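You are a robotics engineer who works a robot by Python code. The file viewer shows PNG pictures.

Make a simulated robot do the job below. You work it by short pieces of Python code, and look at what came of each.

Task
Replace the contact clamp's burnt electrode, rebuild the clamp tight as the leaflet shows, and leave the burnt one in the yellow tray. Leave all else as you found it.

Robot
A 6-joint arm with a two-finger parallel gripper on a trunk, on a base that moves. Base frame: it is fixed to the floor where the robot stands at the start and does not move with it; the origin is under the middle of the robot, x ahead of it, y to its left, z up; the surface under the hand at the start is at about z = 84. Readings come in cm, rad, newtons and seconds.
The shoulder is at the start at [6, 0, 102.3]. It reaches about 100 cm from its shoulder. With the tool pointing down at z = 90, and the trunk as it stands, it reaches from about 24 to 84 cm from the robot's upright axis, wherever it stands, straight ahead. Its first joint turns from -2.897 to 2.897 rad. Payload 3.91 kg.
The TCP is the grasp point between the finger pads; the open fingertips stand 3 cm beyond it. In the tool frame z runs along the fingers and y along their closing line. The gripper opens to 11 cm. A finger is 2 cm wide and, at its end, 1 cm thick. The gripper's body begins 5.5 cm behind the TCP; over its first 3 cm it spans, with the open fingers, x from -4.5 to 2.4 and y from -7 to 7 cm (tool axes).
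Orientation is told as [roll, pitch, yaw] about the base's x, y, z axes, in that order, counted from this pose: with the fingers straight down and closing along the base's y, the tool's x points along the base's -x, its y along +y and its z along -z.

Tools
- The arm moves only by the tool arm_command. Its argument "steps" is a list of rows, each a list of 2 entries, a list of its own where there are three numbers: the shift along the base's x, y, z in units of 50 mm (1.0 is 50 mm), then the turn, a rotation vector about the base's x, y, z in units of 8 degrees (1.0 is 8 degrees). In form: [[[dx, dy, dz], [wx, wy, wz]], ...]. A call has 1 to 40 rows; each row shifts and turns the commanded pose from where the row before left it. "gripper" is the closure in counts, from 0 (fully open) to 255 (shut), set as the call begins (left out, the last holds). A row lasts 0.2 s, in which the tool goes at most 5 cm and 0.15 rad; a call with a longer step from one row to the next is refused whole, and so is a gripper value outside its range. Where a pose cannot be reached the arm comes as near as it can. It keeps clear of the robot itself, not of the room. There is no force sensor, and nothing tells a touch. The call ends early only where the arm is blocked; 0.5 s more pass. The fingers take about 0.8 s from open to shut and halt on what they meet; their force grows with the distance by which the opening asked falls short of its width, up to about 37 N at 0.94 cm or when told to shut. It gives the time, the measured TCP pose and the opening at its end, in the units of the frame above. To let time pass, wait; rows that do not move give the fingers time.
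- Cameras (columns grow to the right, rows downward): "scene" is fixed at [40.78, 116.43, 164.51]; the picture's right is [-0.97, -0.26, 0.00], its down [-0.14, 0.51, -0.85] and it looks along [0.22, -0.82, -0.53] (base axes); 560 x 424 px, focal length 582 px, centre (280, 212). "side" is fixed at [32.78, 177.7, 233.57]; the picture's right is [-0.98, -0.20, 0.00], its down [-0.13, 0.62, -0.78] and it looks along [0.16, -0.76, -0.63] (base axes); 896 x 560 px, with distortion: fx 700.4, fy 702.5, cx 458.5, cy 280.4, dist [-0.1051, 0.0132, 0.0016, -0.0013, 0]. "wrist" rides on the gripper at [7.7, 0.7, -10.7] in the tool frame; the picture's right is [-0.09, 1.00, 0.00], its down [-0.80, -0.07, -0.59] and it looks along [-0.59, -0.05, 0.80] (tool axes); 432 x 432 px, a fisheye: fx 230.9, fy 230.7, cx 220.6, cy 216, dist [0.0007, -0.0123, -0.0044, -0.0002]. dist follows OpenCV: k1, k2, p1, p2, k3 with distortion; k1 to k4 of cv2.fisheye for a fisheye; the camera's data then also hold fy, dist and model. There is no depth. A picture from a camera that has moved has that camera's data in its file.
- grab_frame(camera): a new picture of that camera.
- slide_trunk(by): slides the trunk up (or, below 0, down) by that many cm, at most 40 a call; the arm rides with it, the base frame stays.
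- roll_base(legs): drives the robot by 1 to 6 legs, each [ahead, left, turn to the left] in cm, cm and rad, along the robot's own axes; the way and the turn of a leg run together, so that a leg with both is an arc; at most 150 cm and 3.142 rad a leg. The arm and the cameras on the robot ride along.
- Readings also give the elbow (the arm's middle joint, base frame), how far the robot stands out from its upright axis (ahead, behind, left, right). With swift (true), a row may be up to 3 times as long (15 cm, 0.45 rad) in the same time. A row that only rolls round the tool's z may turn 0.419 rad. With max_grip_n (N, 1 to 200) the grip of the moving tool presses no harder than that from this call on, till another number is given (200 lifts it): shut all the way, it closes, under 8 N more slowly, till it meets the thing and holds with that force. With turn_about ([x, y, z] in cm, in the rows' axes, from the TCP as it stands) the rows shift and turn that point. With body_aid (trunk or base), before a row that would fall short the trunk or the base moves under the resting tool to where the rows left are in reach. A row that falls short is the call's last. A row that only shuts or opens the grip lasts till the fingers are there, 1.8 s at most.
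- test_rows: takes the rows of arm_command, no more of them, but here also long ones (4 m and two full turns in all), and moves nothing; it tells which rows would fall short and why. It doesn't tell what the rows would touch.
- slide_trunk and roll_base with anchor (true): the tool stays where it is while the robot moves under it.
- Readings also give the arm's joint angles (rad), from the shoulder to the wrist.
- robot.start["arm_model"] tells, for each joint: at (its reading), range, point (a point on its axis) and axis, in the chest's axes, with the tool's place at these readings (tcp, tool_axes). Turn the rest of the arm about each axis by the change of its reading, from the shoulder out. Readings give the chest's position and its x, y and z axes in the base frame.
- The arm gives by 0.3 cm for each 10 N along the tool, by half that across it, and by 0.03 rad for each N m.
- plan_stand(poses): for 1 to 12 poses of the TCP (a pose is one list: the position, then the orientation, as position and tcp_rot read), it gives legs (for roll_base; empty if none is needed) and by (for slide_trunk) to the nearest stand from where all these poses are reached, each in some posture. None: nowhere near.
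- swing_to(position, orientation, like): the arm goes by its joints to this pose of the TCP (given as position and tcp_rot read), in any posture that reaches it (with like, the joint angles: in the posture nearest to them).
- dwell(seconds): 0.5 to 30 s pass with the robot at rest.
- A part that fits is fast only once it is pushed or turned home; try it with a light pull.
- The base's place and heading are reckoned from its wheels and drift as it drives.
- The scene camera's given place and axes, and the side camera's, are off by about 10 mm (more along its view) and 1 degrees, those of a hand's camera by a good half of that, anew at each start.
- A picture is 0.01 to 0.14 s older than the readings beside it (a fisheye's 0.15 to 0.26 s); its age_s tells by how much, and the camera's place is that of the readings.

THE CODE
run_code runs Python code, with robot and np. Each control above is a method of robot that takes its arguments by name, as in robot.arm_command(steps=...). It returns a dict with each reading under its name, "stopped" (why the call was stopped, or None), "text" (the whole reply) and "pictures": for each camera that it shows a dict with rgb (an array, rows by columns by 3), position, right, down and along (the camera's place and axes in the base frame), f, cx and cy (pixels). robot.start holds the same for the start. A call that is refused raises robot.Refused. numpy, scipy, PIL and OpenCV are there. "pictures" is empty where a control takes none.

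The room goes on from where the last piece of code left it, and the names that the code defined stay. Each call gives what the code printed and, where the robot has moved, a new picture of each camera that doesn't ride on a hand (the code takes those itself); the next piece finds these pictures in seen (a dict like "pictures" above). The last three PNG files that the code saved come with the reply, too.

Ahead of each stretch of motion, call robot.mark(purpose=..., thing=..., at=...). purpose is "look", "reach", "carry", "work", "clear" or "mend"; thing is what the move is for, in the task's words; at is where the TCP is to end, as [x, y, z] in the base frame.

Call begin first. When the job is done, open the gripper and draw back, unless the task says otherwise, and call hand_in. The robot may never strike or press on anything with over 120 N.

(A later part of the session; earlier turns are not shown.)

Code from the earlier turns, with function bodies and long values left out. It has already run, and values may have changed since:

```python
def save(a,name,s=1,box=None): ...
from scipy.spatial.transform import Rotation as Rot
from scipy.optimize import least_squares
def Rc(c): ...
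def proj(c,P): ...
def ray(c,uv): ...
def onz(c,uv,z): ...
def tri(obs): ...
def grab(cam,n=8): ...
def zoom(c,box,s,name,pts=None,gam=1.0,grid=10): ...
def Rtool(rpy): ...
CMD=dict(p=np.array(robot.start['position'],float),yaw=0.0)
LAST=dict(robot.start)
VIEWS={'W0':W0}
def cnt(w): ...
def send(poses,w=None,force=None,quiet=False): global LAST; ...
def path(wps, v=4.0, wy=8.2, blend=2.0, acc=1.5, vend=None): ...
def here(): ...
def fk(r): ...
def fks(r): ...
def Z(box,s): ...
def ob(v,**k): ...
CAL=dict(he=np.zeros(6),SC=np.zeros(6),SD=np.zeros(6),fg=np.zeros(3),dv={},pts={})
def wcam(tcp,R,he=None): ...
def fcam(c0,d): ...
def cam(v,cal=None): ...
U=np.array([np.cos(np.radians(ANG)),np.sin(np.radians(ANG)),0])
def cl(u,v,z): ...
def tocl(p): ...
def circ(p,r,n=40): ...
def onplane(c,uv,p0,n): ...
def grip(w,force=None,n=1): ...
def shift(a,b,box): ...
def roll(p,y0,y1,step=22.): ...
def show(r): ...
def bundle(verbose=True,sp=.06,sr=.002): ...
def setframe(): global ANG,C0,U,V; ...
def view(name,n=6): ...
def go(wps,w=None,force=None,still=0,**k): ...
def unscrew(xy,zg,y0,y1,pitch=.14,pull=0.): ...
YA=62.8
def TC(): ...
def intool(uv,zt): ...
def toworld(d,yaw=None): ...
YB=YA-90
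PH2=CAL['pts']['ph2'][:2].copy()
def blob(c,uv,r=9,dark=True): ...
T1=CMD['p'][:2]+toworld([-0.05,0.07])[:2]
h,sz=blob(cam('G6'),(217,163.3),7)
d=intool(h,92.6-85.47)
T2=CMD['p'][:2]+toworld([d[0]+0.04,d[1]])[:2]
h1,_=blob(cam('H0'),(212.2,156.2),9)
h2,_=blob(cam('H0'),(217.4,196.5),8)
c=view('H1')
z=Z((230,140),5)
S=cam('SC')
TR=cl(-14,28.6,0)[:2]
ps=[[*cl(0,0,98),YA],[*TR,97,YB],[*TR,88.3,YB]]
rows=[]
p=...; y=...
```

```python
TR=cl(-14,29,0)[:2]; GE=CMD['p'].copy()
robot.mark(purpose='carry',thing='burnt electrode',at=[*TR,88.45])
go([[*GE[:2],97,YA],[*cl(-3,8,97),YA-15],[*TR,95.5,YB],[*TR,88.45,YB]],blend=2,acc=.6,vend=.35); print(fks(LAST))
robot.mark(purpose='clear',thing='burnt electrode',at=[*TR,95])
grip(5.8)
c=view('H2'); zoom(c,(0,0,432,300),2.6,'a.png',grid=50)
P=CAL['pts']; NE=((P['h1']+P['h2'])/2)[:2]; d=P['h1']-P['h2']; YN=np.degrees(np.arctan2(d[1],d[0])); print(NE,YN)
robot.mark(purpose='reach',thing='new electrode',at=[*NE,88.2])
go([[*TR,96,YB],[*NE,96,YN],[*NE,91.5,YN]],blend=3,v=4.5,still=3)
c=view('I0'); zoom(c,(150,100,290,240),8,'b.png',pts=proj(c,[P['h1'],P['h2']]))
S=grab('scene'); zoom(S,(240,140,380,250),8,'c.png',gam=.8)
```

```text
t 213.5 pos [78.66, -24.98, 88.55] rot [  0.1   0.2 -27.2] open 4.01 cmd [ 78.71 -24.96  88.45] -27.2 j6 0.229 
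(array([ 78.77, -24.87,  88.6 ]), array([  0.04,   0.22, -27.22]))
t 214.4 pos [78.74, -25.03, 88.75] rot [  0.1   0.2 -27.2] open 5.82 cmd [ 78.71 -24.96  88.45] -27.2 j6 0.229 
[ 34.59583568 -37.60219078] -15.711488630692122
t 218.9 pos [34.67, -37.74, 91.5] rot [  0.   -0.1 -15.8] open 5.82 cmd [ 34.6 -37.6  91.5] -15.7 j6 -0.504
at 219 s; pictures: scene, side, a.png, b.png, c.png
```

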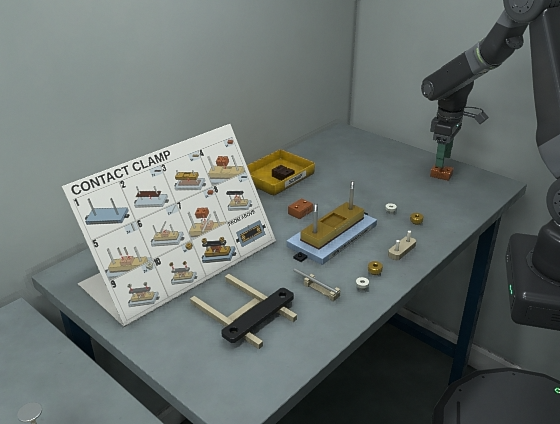

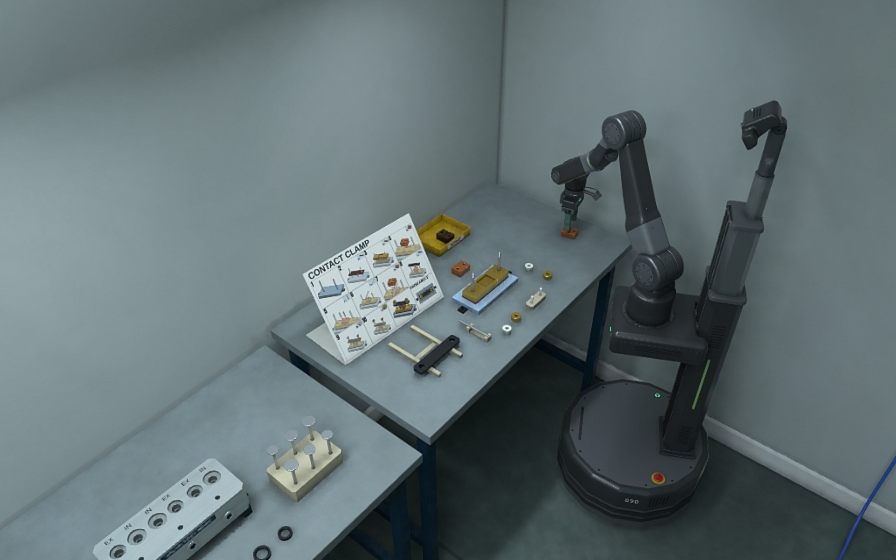

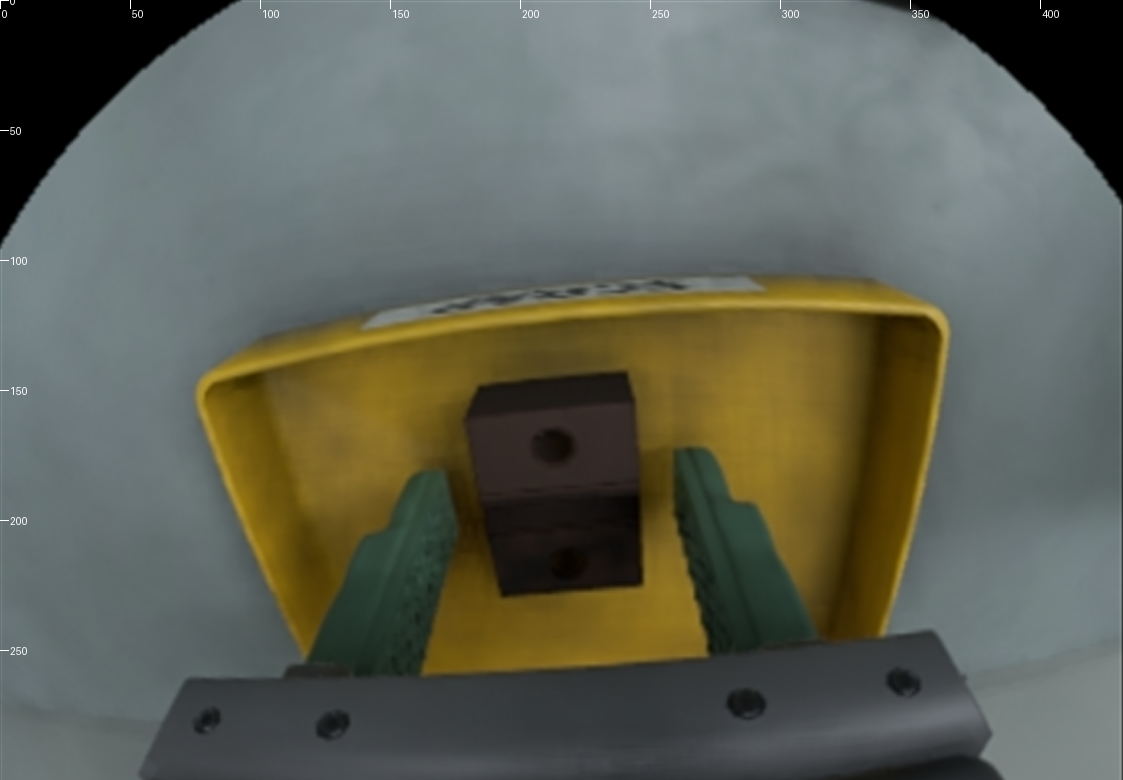

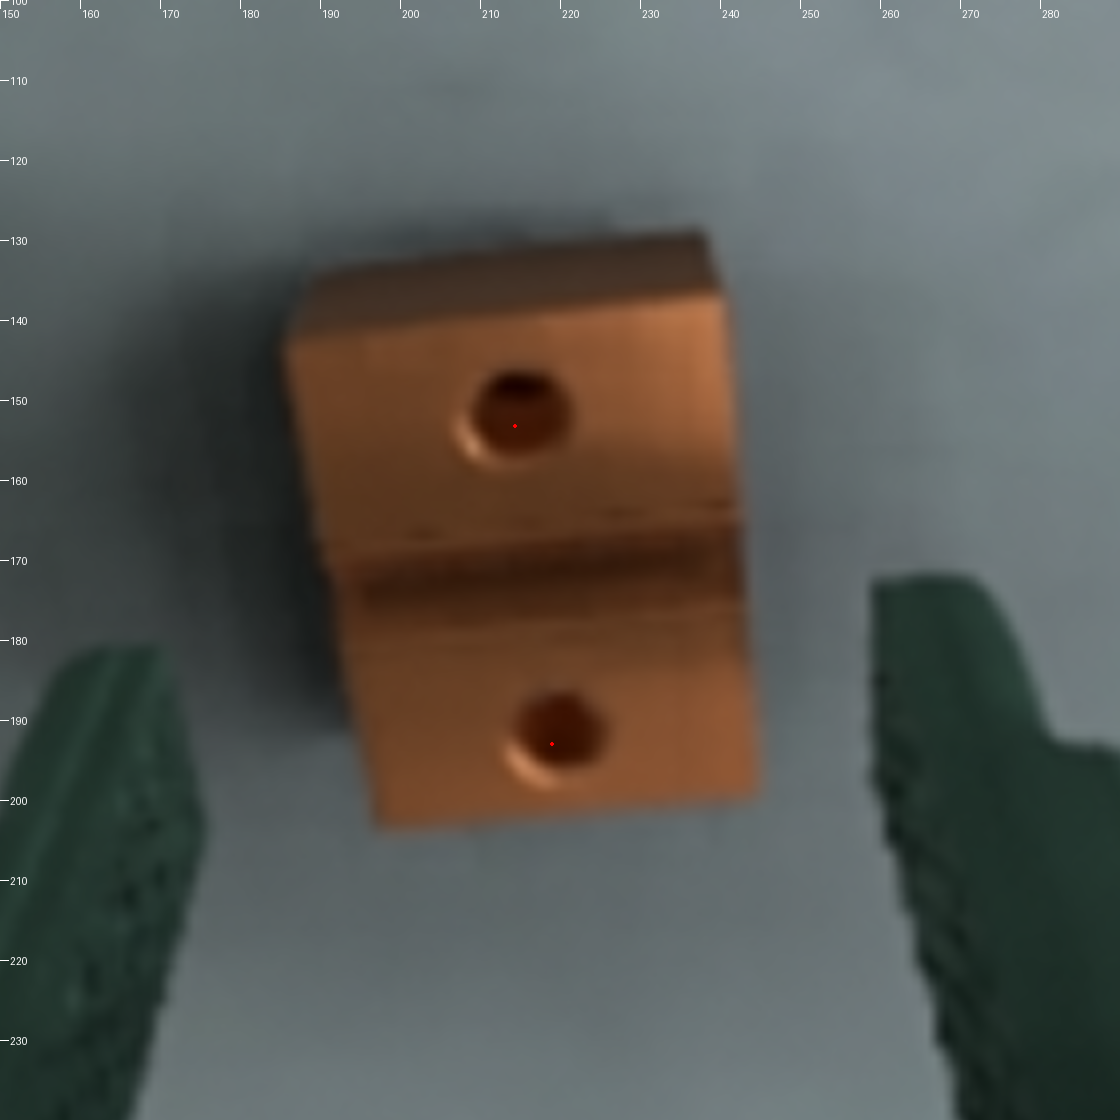

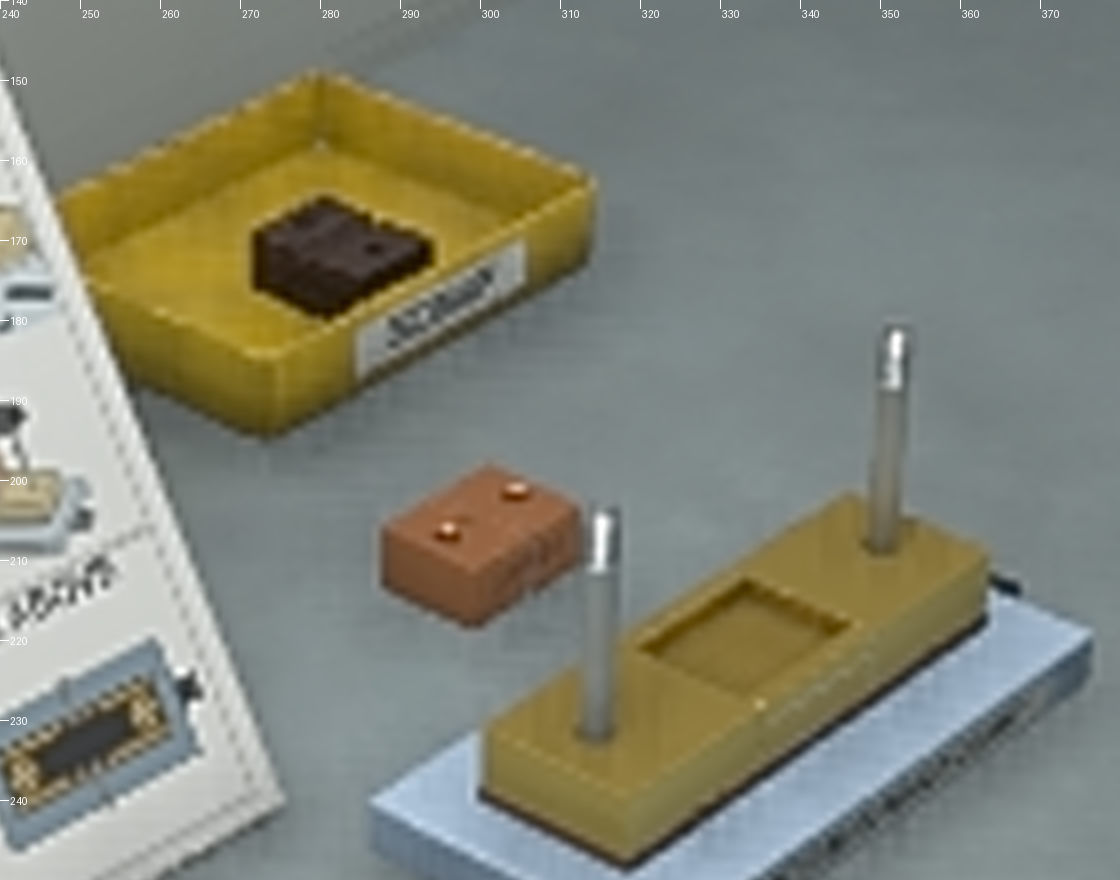

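```python
def fitrect(uvs,L,W,z=None):
    base=np.array([[1,-1],[1,1],[-1,1],[-1,-1]])*[L/2,W/2]
    def f(x):
        c,s=np.cos(x[2]),np.sin(x[2]); p=base@np.array([[c,s],[-s,c]])+x[:2]
        return (proj(TC(),np.c_[p,np.full(4,x[3] if z is None else z)])-uvs).ravel()
    s=least_squares(f,[0,0,0,3.]); x=s.x
    return np.round([x[0],x[1],np.degrees(x[2]),x[3] if z is None else z],3),round(float(np.sqrt(np.mean(s.fun**2))),2)
NEW=np.array([(185.3,142.7),(240.4,137),(244.9,199.8),(196.8,203.8)])
OLD1=np.array([(177.8,164),(244.6,157),(247.1,227.9),(192.2,232.1)])
OLD0=np.array([(184,146.3),(238.3,140.3),(241.9,203.8),(194.1,207.8)])
TOP1=np.array([(176.7,163),(245,156.5),(248.3,230.5),(190.8,234.6)])
for L in (5.3,5.4):
  for nm,q in dict(NEW=NEW,OLD1=OLD1,OLD0=OLD0,TOP1=TOP1).items(): print(L,nm,fitrect(q,L,4.0))
print(np.round([intool(u,5.05) for u in NEW],2))
print(np.round([intool(u,1.8) for u in OLD1],2))
```

```text
5.3 NEW (array([ 0.156,  0.077, -0.645,  5.177]), 0.24)
5.3 OLD1 (array([-0.088, -0.012, -0.073,  1.868]), 0.33)
5.3 OLD0 (array([-0.055, -0.119,  0.154,  4.987]), 0.6)
5.3 TOP1 (array([0.166, 0.007, 0.162, 1.328]), 0.65)
5.4 NEW (array([ 0.069,  0.067, -0.634,  5.351]), 0.16)
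5.4 OLD1 (array([-0.174, -0.022, -0.05 ,  1.998]), 0.19)
5.4 OLD0 (array([-0.143, -0.131,  0.174,  5.156]), 0.4)
5.4 TOP1 (array([ 0.082, -0.003,  0.183,  1.45 ]), 0.4)
[[ 2.84 -1.92  5.05]
 [ 2.87  2.01  5.05]
 [-2.43  2.1   5.05]
 [-2.43 -1.85  5.05]]
[[ 2.58 -1.98  1.8 ]
 [ 2.62  1.97  1.8 ]
 [-2.7   1.95  1.8 ]
 [-2.71 -1.97  1.8 ]]
at 219 s; pictures: none, as the robot has not moved
```

```python
T=CMD['p'][:2]+toworld([0.069+0.12,0.067])[:2]; YN2=YN+0.6
go([[*T,88.15,YN2]],v=2,vend=.7)
grip(0,25); send([here()],quiet=True)
c=view('I1')
if 3.7<LAST['opening']<4.2:
    robot.mark(purpose='carry',thing='new electrode',at=list(cl(0,0,92.0)))
    go([[*T,95,YN2],[*cl(-22,-4,102.5),35],[*cl(0,0,102.5),YA],[*cl(0,0.03,94.0),YA]],blend=2.5,acc=1,vend=.6,still=3)
    c=view('I2'); zoom(c,(150,110,290,250),8,'b.png')
    zoom(VIEWS['H1'],(150,110,290,250),8,'a.png')
    S=grab('scene'); zoom(S,(305,190,365,240),16,'c.png',gam=.8)
```

```text
t 220.0 pos [34.54, -37.61, 88.24] rot [  0.    0.1 -15.2] open 5.82 cmd [ 34.43 -37.49  88.15] -15.1 j6 -0.513 
t 222.0 pos [34.53, -37.6, 88.22] rot [ -0.2   0.2 -15.4] open 4.02 cmd [ 34.43 -37.49  88.15] -15.1 j6 -0.508 
t 227.8 pos [59.33, 0.58, 93.99] rot [ 0.   0.2 62.6] open 4.02 cmd [59.35  0.74 94.  ] 62.8 j6 -0.956
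at 228 s; pictures: scene, side, b.png, a.png, c.png
```

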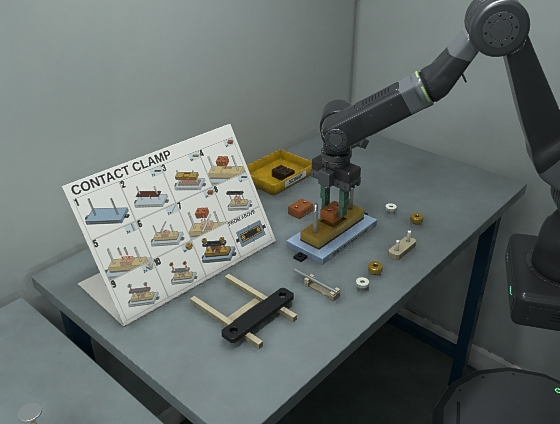

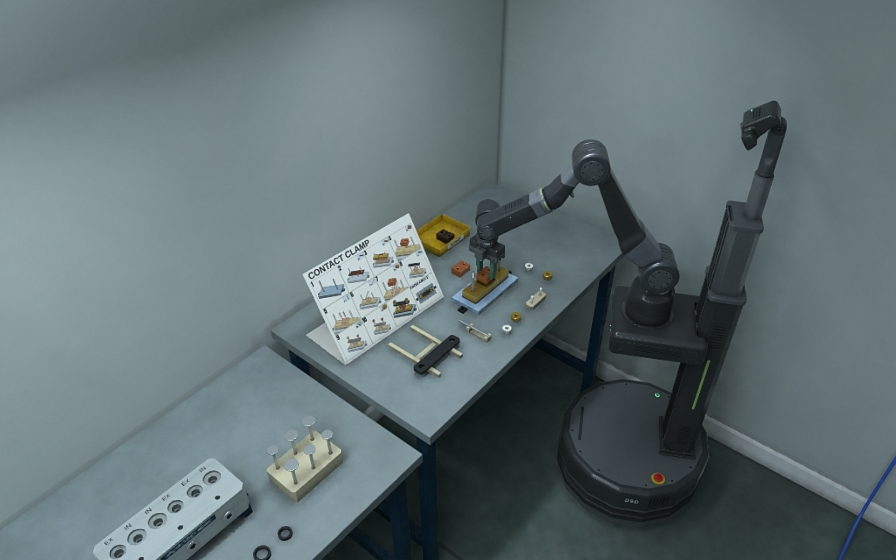

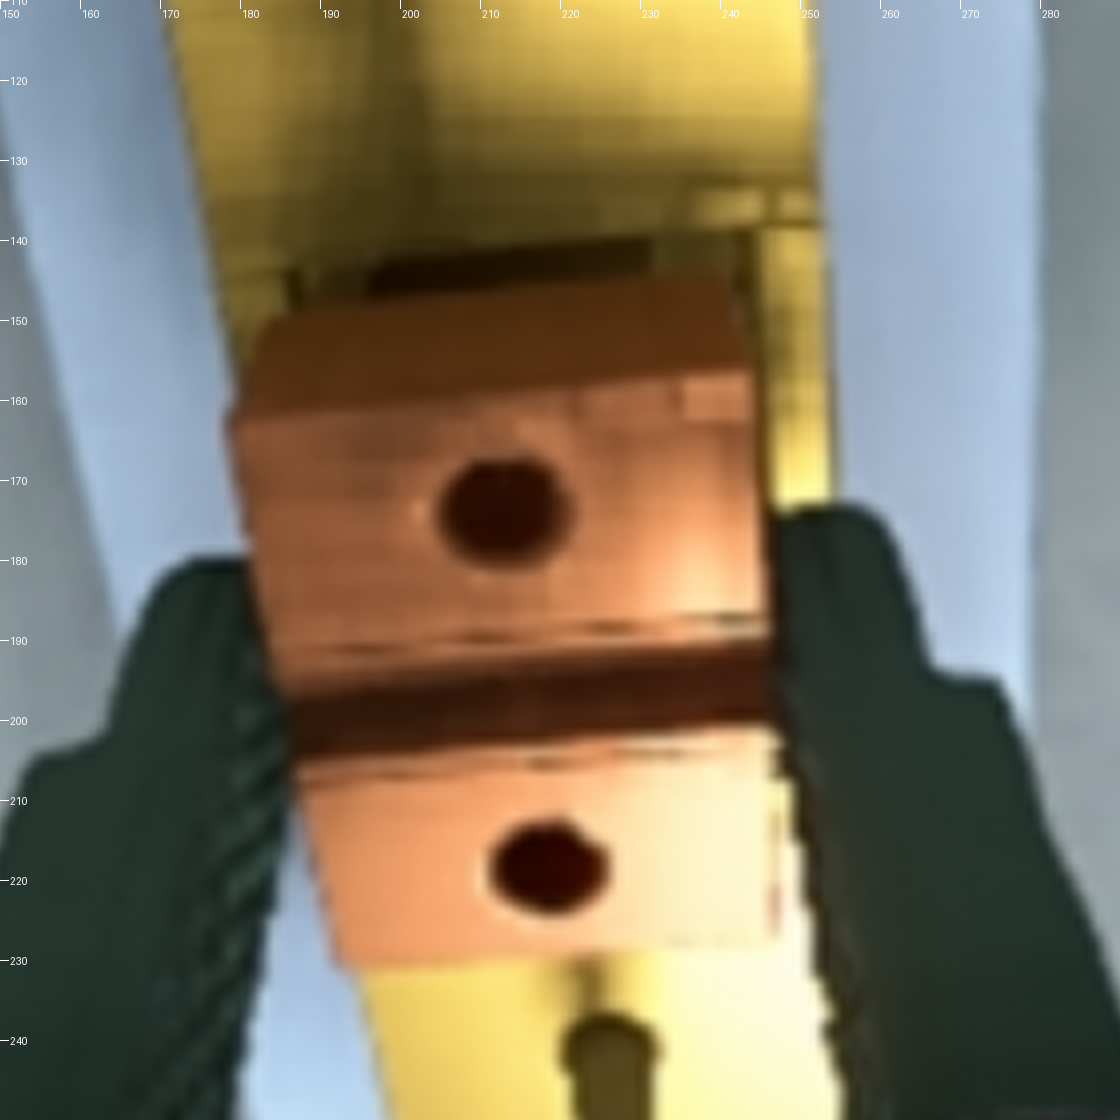

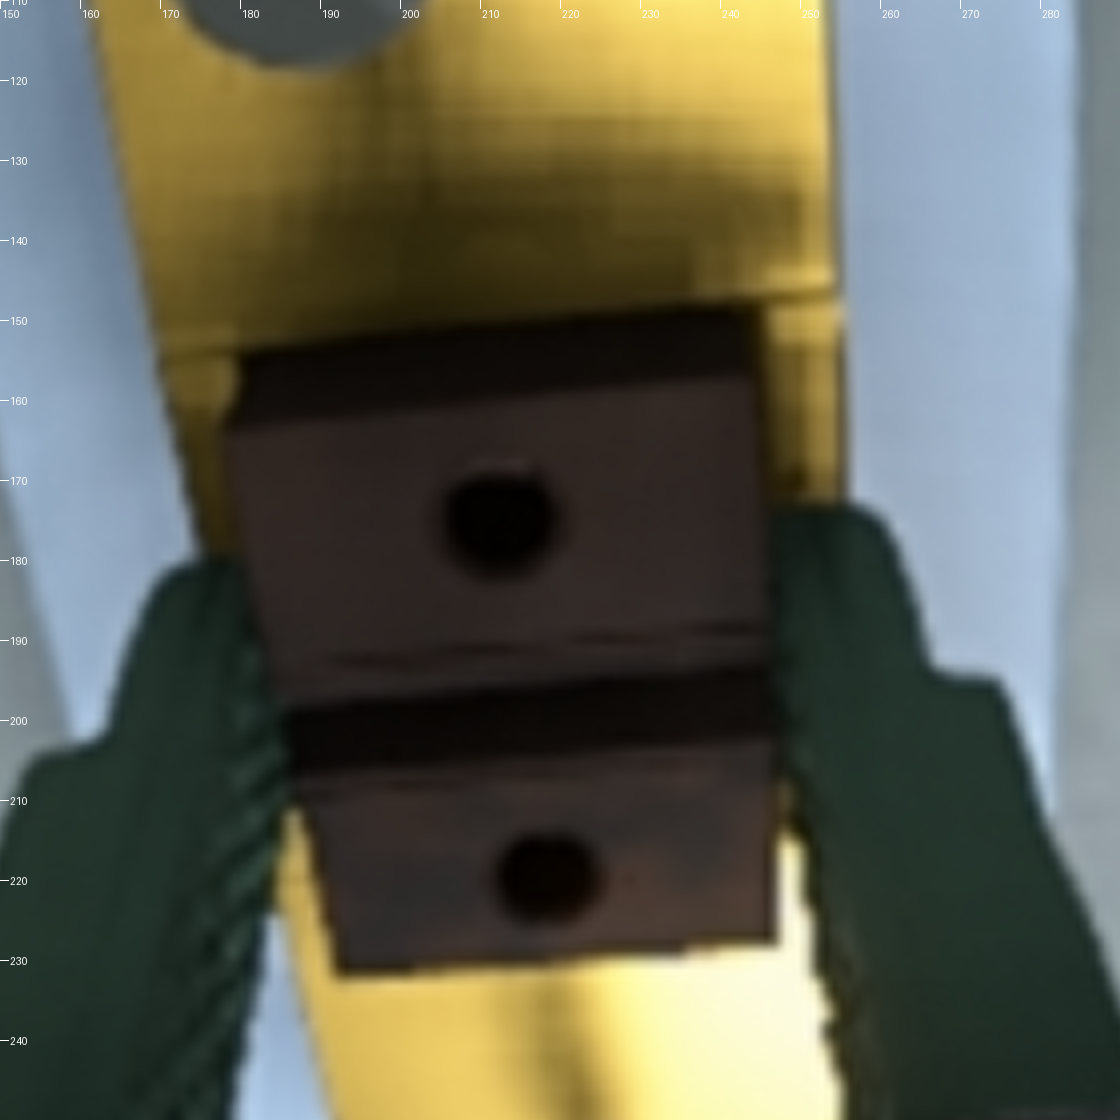

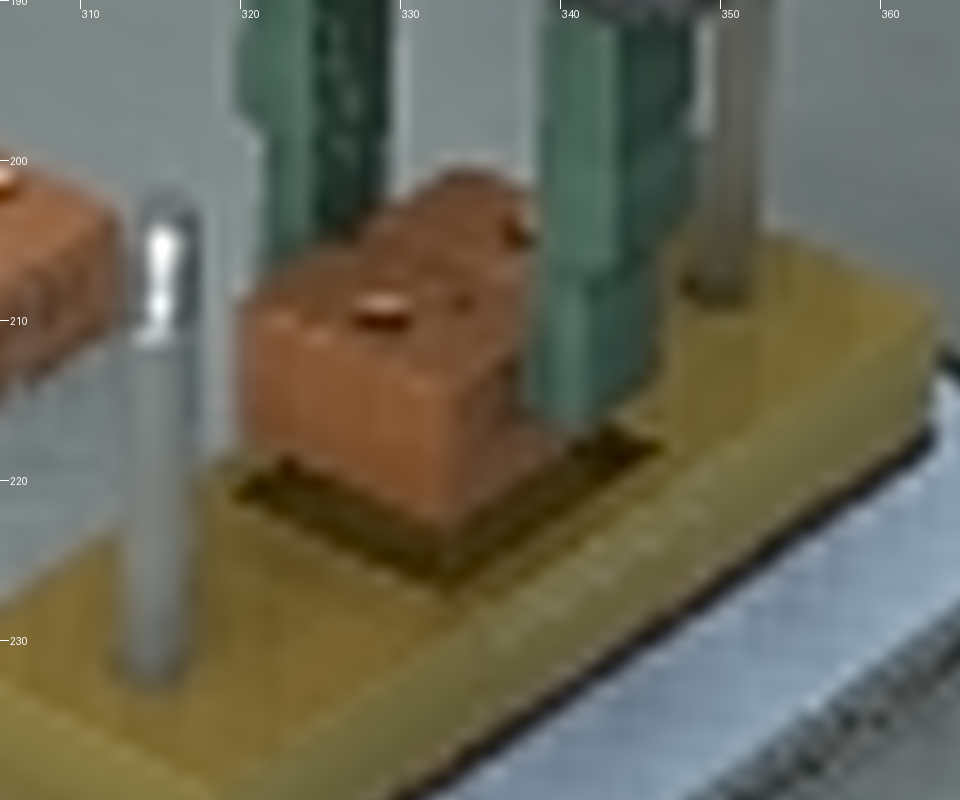

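```python
a=np.array([intool(u,92.05-88.7) for u in [(169.8,154.8),(255.3,146.7),(179.8,154.3),(245.8,147.5)]]); print(np.round(a,2),a[:2].mean(0),a[2:].mean(0))
b=np.array([intool(u,94.0-88.7) for u in [(176.0,144.5),(253.0,138.0),(185.8,143.7),(244.3,138.6)]]); print(np.round(b,2),b[:2].mean(0),b[2:].mean(0))
h,_=blob(cam('I2'),(225.6,241),8); print(intool((225.6,241.2),5.3))
print(fitrect(np.array([(178,162.7),(244.4,156),(247.3,227.3),(191.8,231.3)]),5.4,4.0))
for v in ['H1','I2']:
    c=VIEWS[v]
    print(v,c['cmd'],c['read'])
zoom(VIEWS['I2'],(130,0,310,150),6,'a.png',pts=proj(cam('I2'),list(CAL['pts'].values())))
zoom(VIEWS['H1'],(130,0,310,150),6,'b.png',pts=proj(cam('H1'),list(CAL['pts'].values())))
```

```text
[[ 2.68 -2.76  3.35]
 [ 2.67  2.82  3.35]
 [ 2.62 -2.09  3.35]
 [ 2.65  2.21  3.35]] [2.67101125 0.03045935 3.35      ] [2.63736279 0.05682001 3.35      ]
[[ 2.72 -2.67  5.3 ]
 [ 2.65  2.93  5.3 ]
 [ 2.69 -1.94  5.3 ]
 [ 2.65  2.3   5.3 ]] [2.68704336 0.13314672 5.3       ] [2.66778532 0.18190664 5.3       ]
[-7.0355654   0.15394419  5.3       ]
(array([-0.106, -0.019,  0.098,  2.003]), 0.17)
H1 [59.34639191  0.73569146 92.         62.8       ] [59.31  0.64 92.13]
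I2 [59.34639191  0.73569146 94.         62.8       ] [59.33  0.58 93.99]
at 228 s; pictures: a.png, b.png
```

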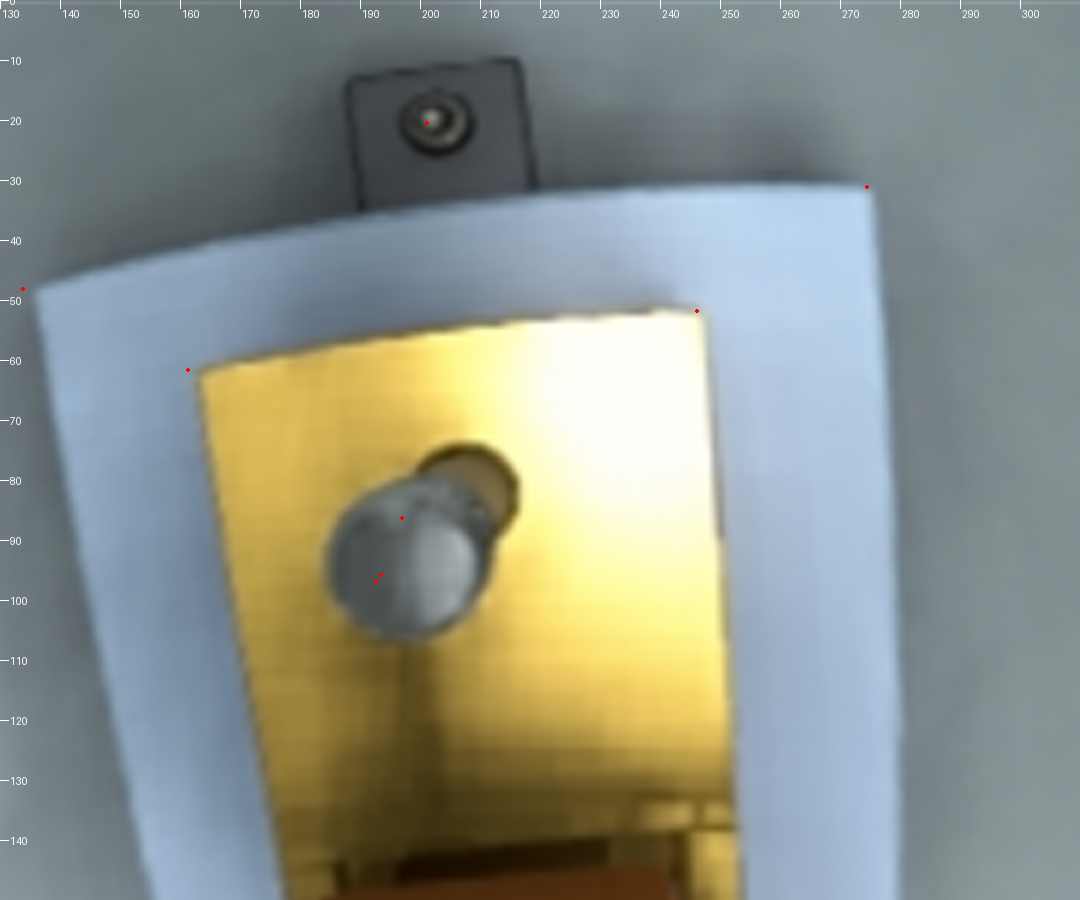

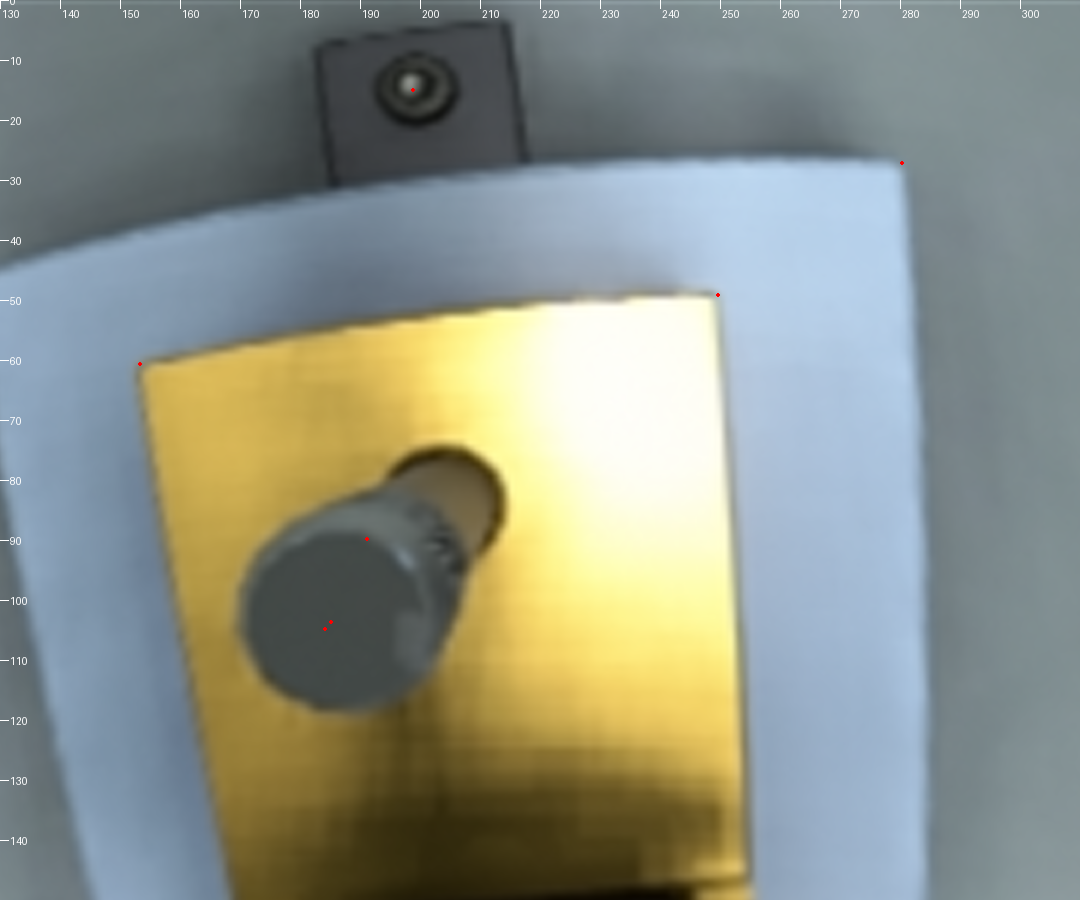

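```python
T=CMD['p'][:2]+toworld([-0.04,0.15])[:2]
go([[*T,93.1,YA]],v=.8,acc=.6,vend=.4,still=3)
c=view('I3'); zoom(c,(160,120,270,250),9,'b.png')
```

```text
t 229.1 pos [59.32, 0.59, 93.09] rot [ 0.   0.1 62.6] open 4.02 cmd [59.23  0.84 93.1 ] 62.8 j6 -0.953
at 229 s; pictures: scene, side, b.png
```

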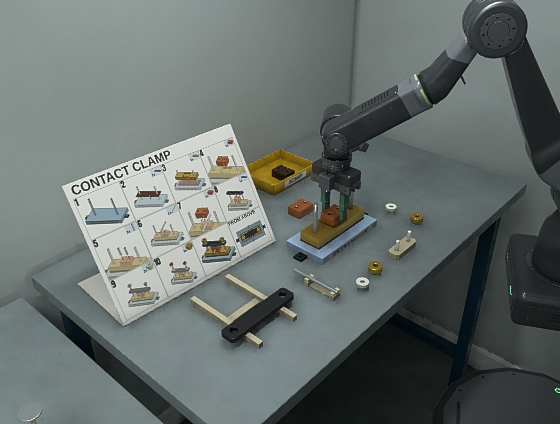

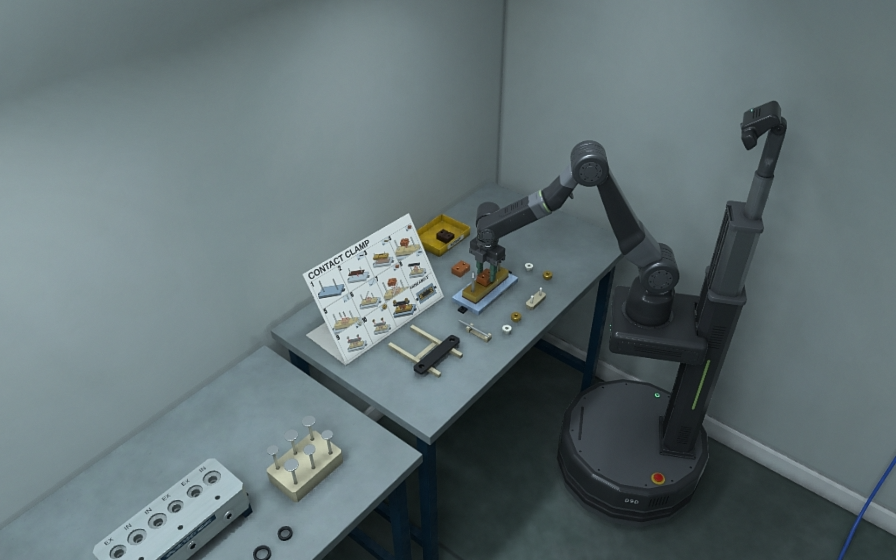

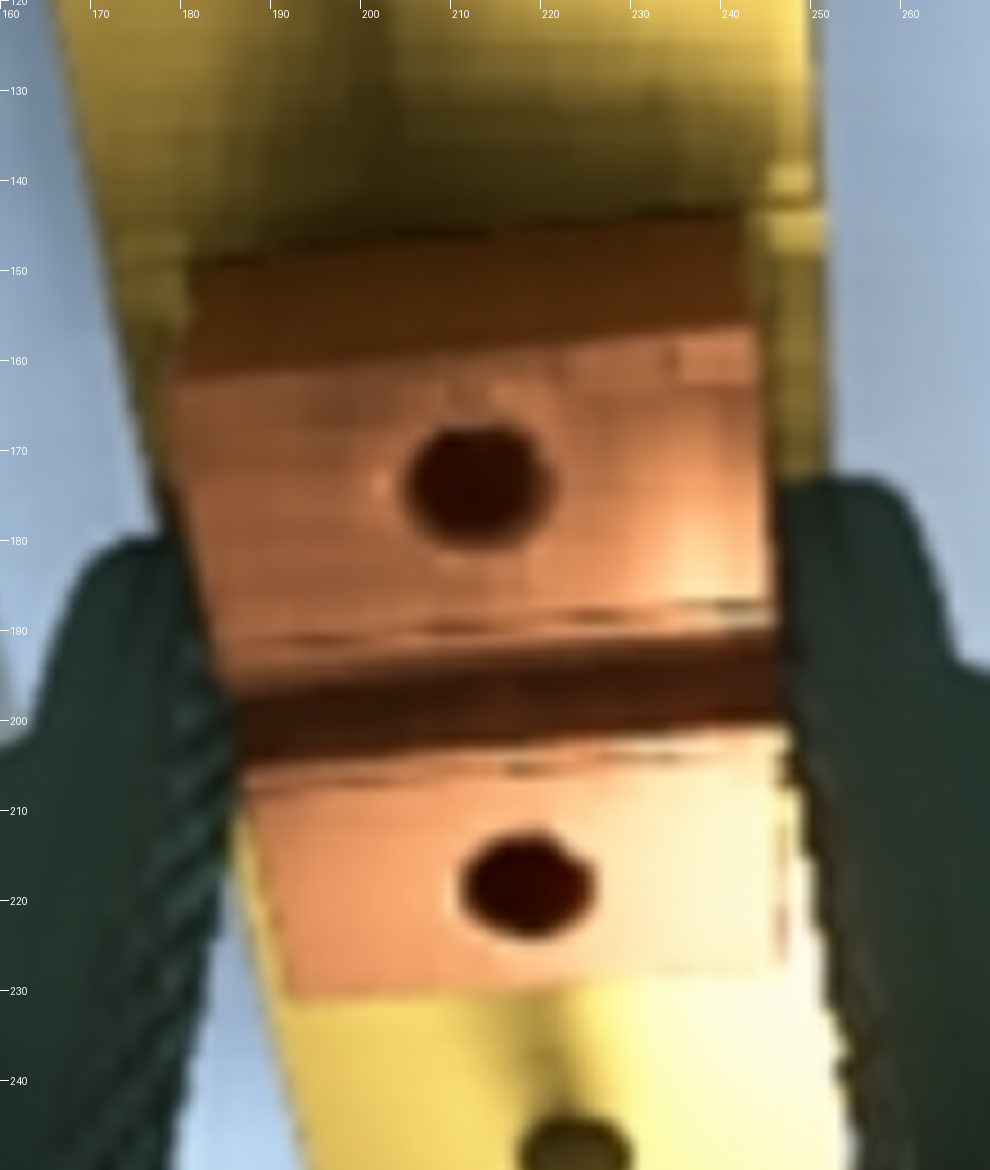

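```python
go([[*T,91.85,YA]],v=.5,acc=.5,vend=.25,still=3); print(fks(LAST))
c=view('I4'); zoom(c,(150,110,290,250),8,'b.png')
S=grab('scene'); zoom(S,(305,190,365,240),16,'c.png',gam=.8)
```

```text
t 230.6 pos [59.37, 0.87, 92.64] rot [-0.1  0.1 62.6] open 4.02 cmd [59.23  0.84 91.85] 62.8 j6 -0.953 
(array([59.32,  1.03, 92.6 ]), array([-0.12,  0.13, 62.59]))
at 231 s; pictures: scene, side, b.png, c.png
```

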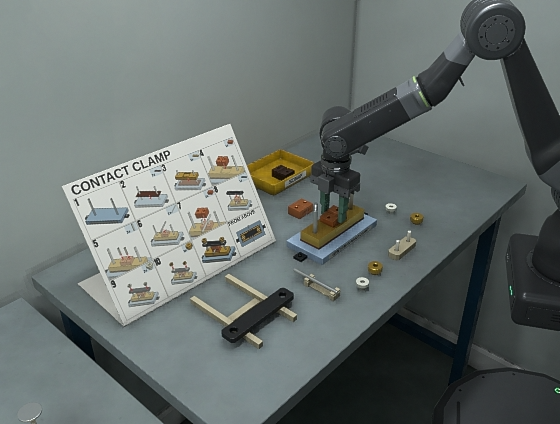

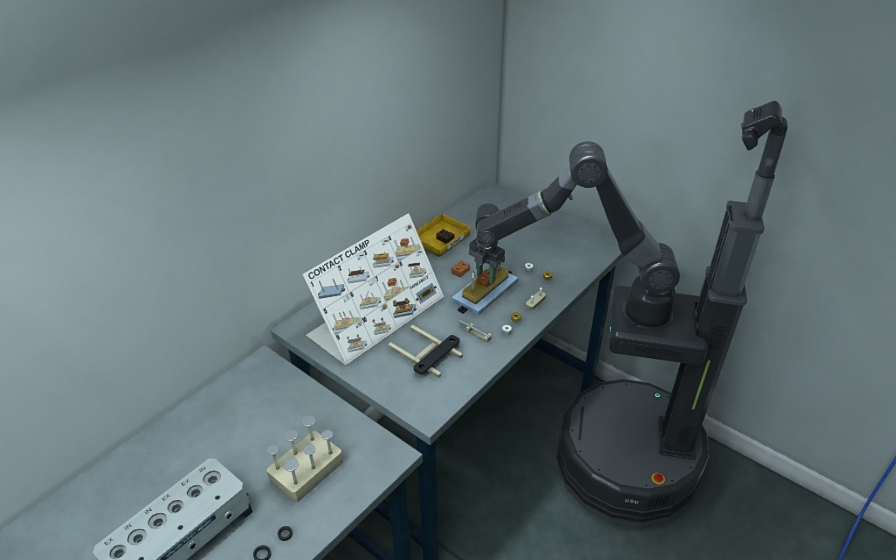

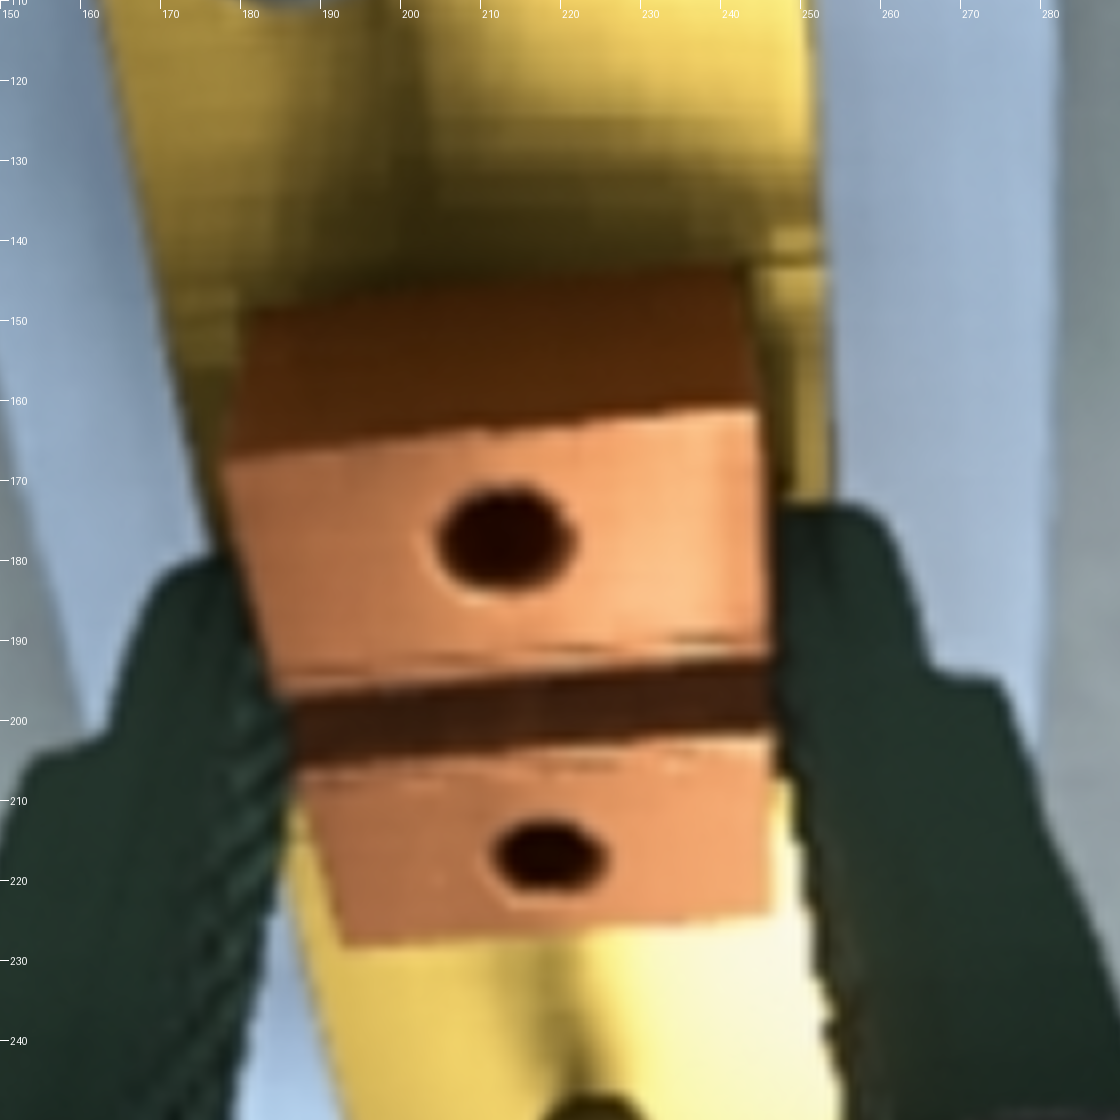

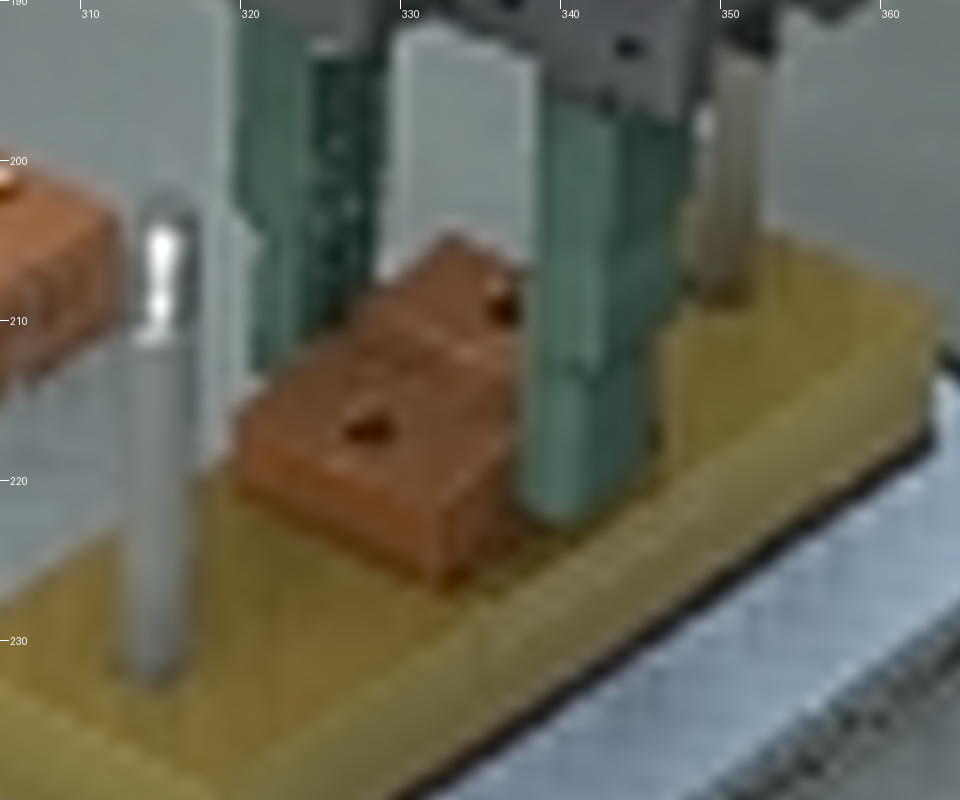

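```python
def fit6(uvs,L=5.4,W=4.0):
    base=np.array([[1,-1,0],[1,1,0],[-1,1,0],[-1,-1,0]])*[L/2,W/2,0]
    def T_(x,p): return p@Rot.from_euler('yz',x[3:5]).as_matrix().T+x[:3]
    s=least_squares(lambda x:(proj(TC(),T_(x,base))-uvs).ravel(),[0,0,2,0,0.]); return s.x,np.sqrt(np.mean(s.fun**2)),T_
x,e,T_=fit6(np.array([(177.3,168),(245,161.1),(246.3,224.3),(192.6,228.8)])); print(np.round(x[:3],2),np.degrees(x[3:]),e)
for H_ in (2.2,2.3,2.4):
    q=T_(x,np.array([[2.7,0,H_],[-2.7,0,H_]])); print(H_,np.round(q,2),proj(TC(),q[0]))
zt=92.62-88.7
print([np.round(intool(u,zt),2) for u in [(171.3,150.5),(253.3,143),(179.5,149.5),(244.5,143)]])
zoom(VIEWS['I4'],(160,130,260,175),13,'a.png',gam=.5,grid=5)
zoom(VIEWS['I3'],(160,130,260,175),13,'b.png',gam=.5,grid=5)
zoom(VIEWS['I2'],(160,130,260,175),13,'c.png',gam=.5,grid=5)
```

```text
[-0.27 -0.04  2.08] [8.58076982 0.00994562] 0.19533019131661708
2.2 [[ 2.73 -0.03  3.85]
 [-2.61 -0.04  4.66]] [[211.12918559 146.80023886]]
2.3 [[ 2.74 -0.03  3.95]
 [-2.6  -0.04  4.76]] [[211.1507935 146.111201 ]]
2.4 [[ 2.76 -0.03  4.05]
 [-2.58 -0.04  4.86]] [[211.17222609 145.42998308]]
[array([ 2.77, -2.75,  3.92]), array([2.74, 2.77, 3.92]), array([ 2.76, -2.18,  3.92]), array([2.78, 2.18, 3.92])]
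at 231 s; pictures: a.png, b.png, c.png
```

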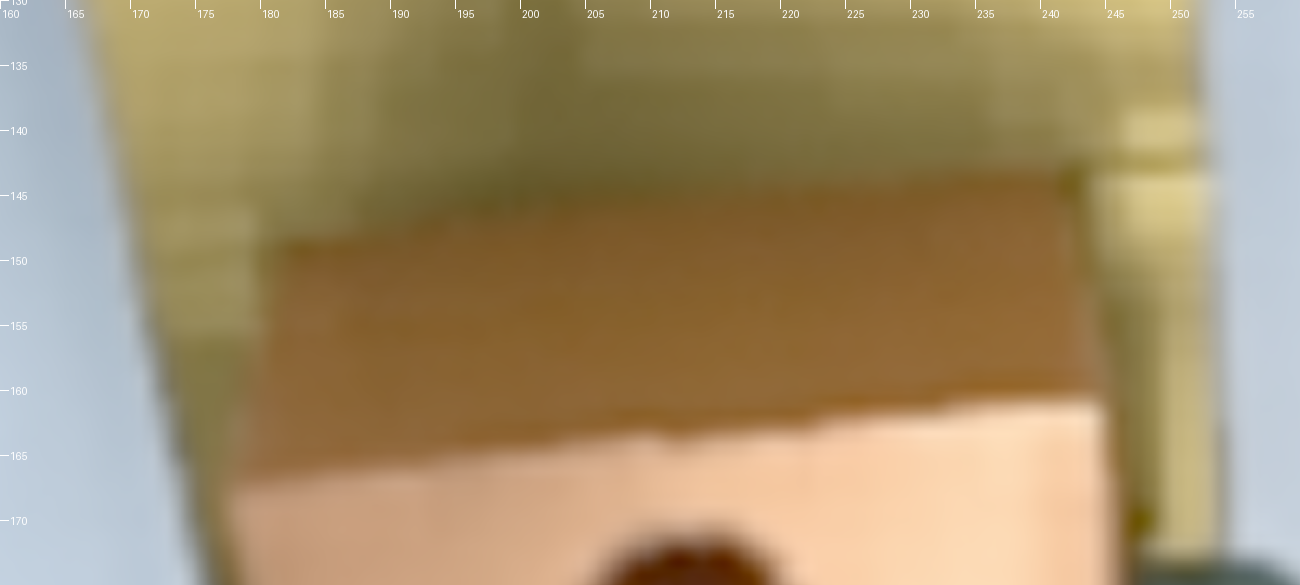

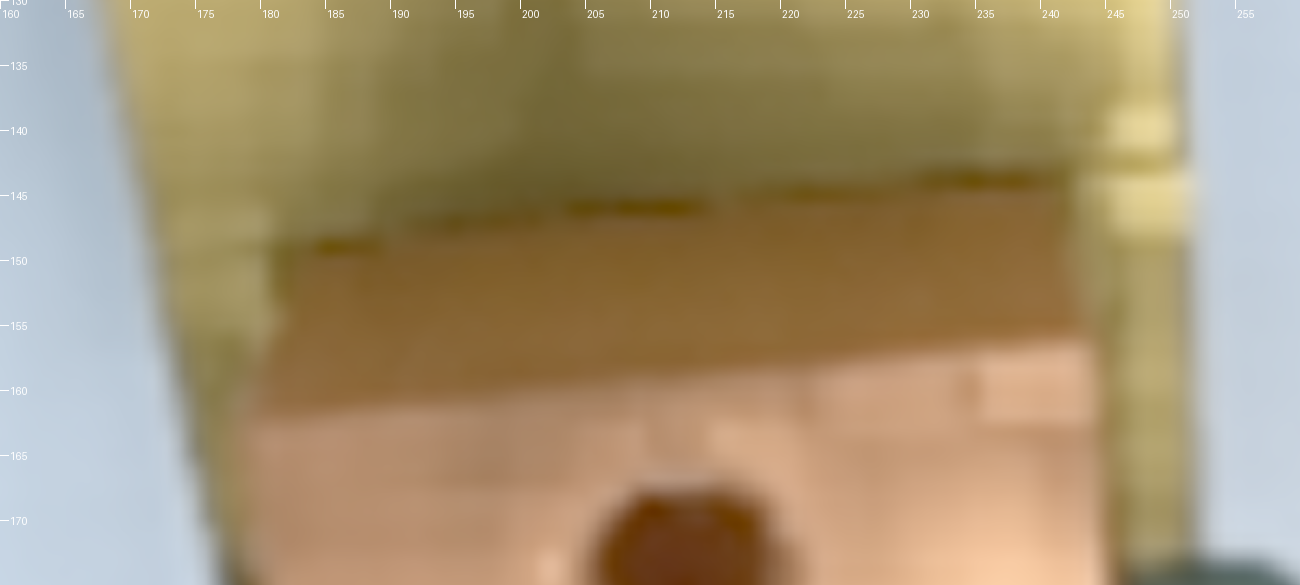

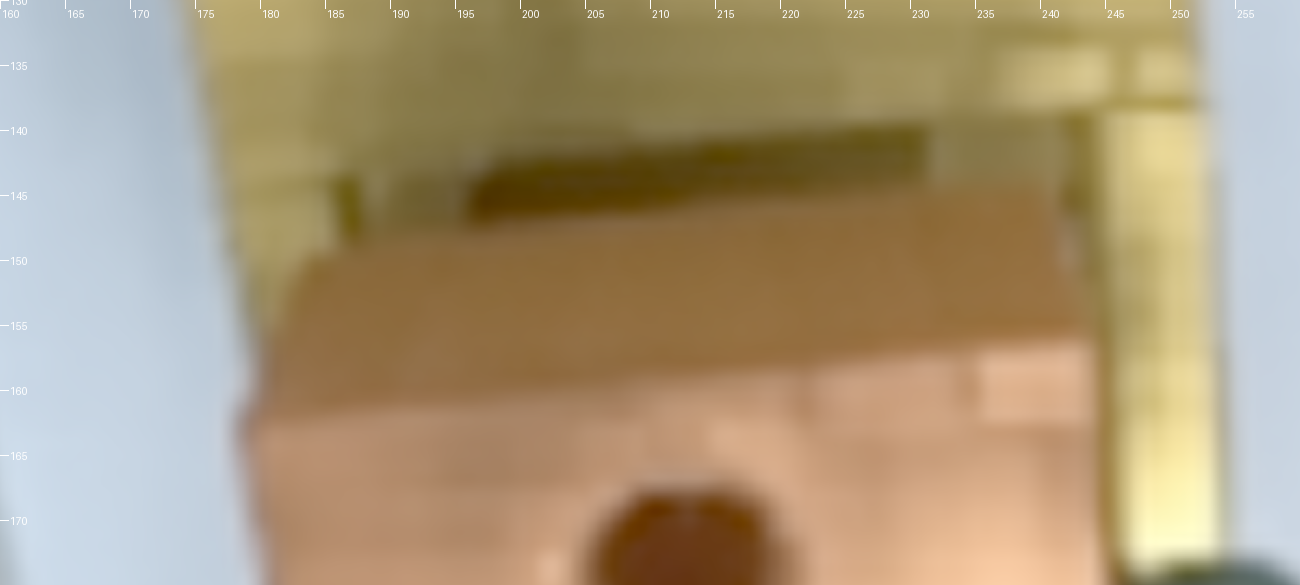

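```python
robot.mark(purpose='mend',thing='new electrode',at=[*(T+U[:2]*.1),91.85])
send([[*(T+U[:2]*a),z_,YA] for a,z_ in [(.05,92.3),(.15,92.55),(.27,92.58),(.27,92.5),(.27,92.35),(.22,92.15),(.15,91.95),(.1,91.8),(.1,91.8),(.1,91.8),(.1,91.8)]]); print(fks(LAST))
c=view('I5'); zoom(c,(150,110,290,250),8,'b.png')
S=grab('scene'); zoom(S,(305,190,365,240),16,'c.png',gam=.8)
```

```text
t 232.9 pos [59.39, 0.92, 92.64] rot [-0.1  0.  62.5] open 4.02 cmd [59.28  0.93 91.8 ] 62.8 j6 -0.953 
(array([59.4 ,  1.  , 92.67]), array([-0.22,  0.04, 62.58]))
at 233 s; pictures: scene, side, b.png, c.png
```

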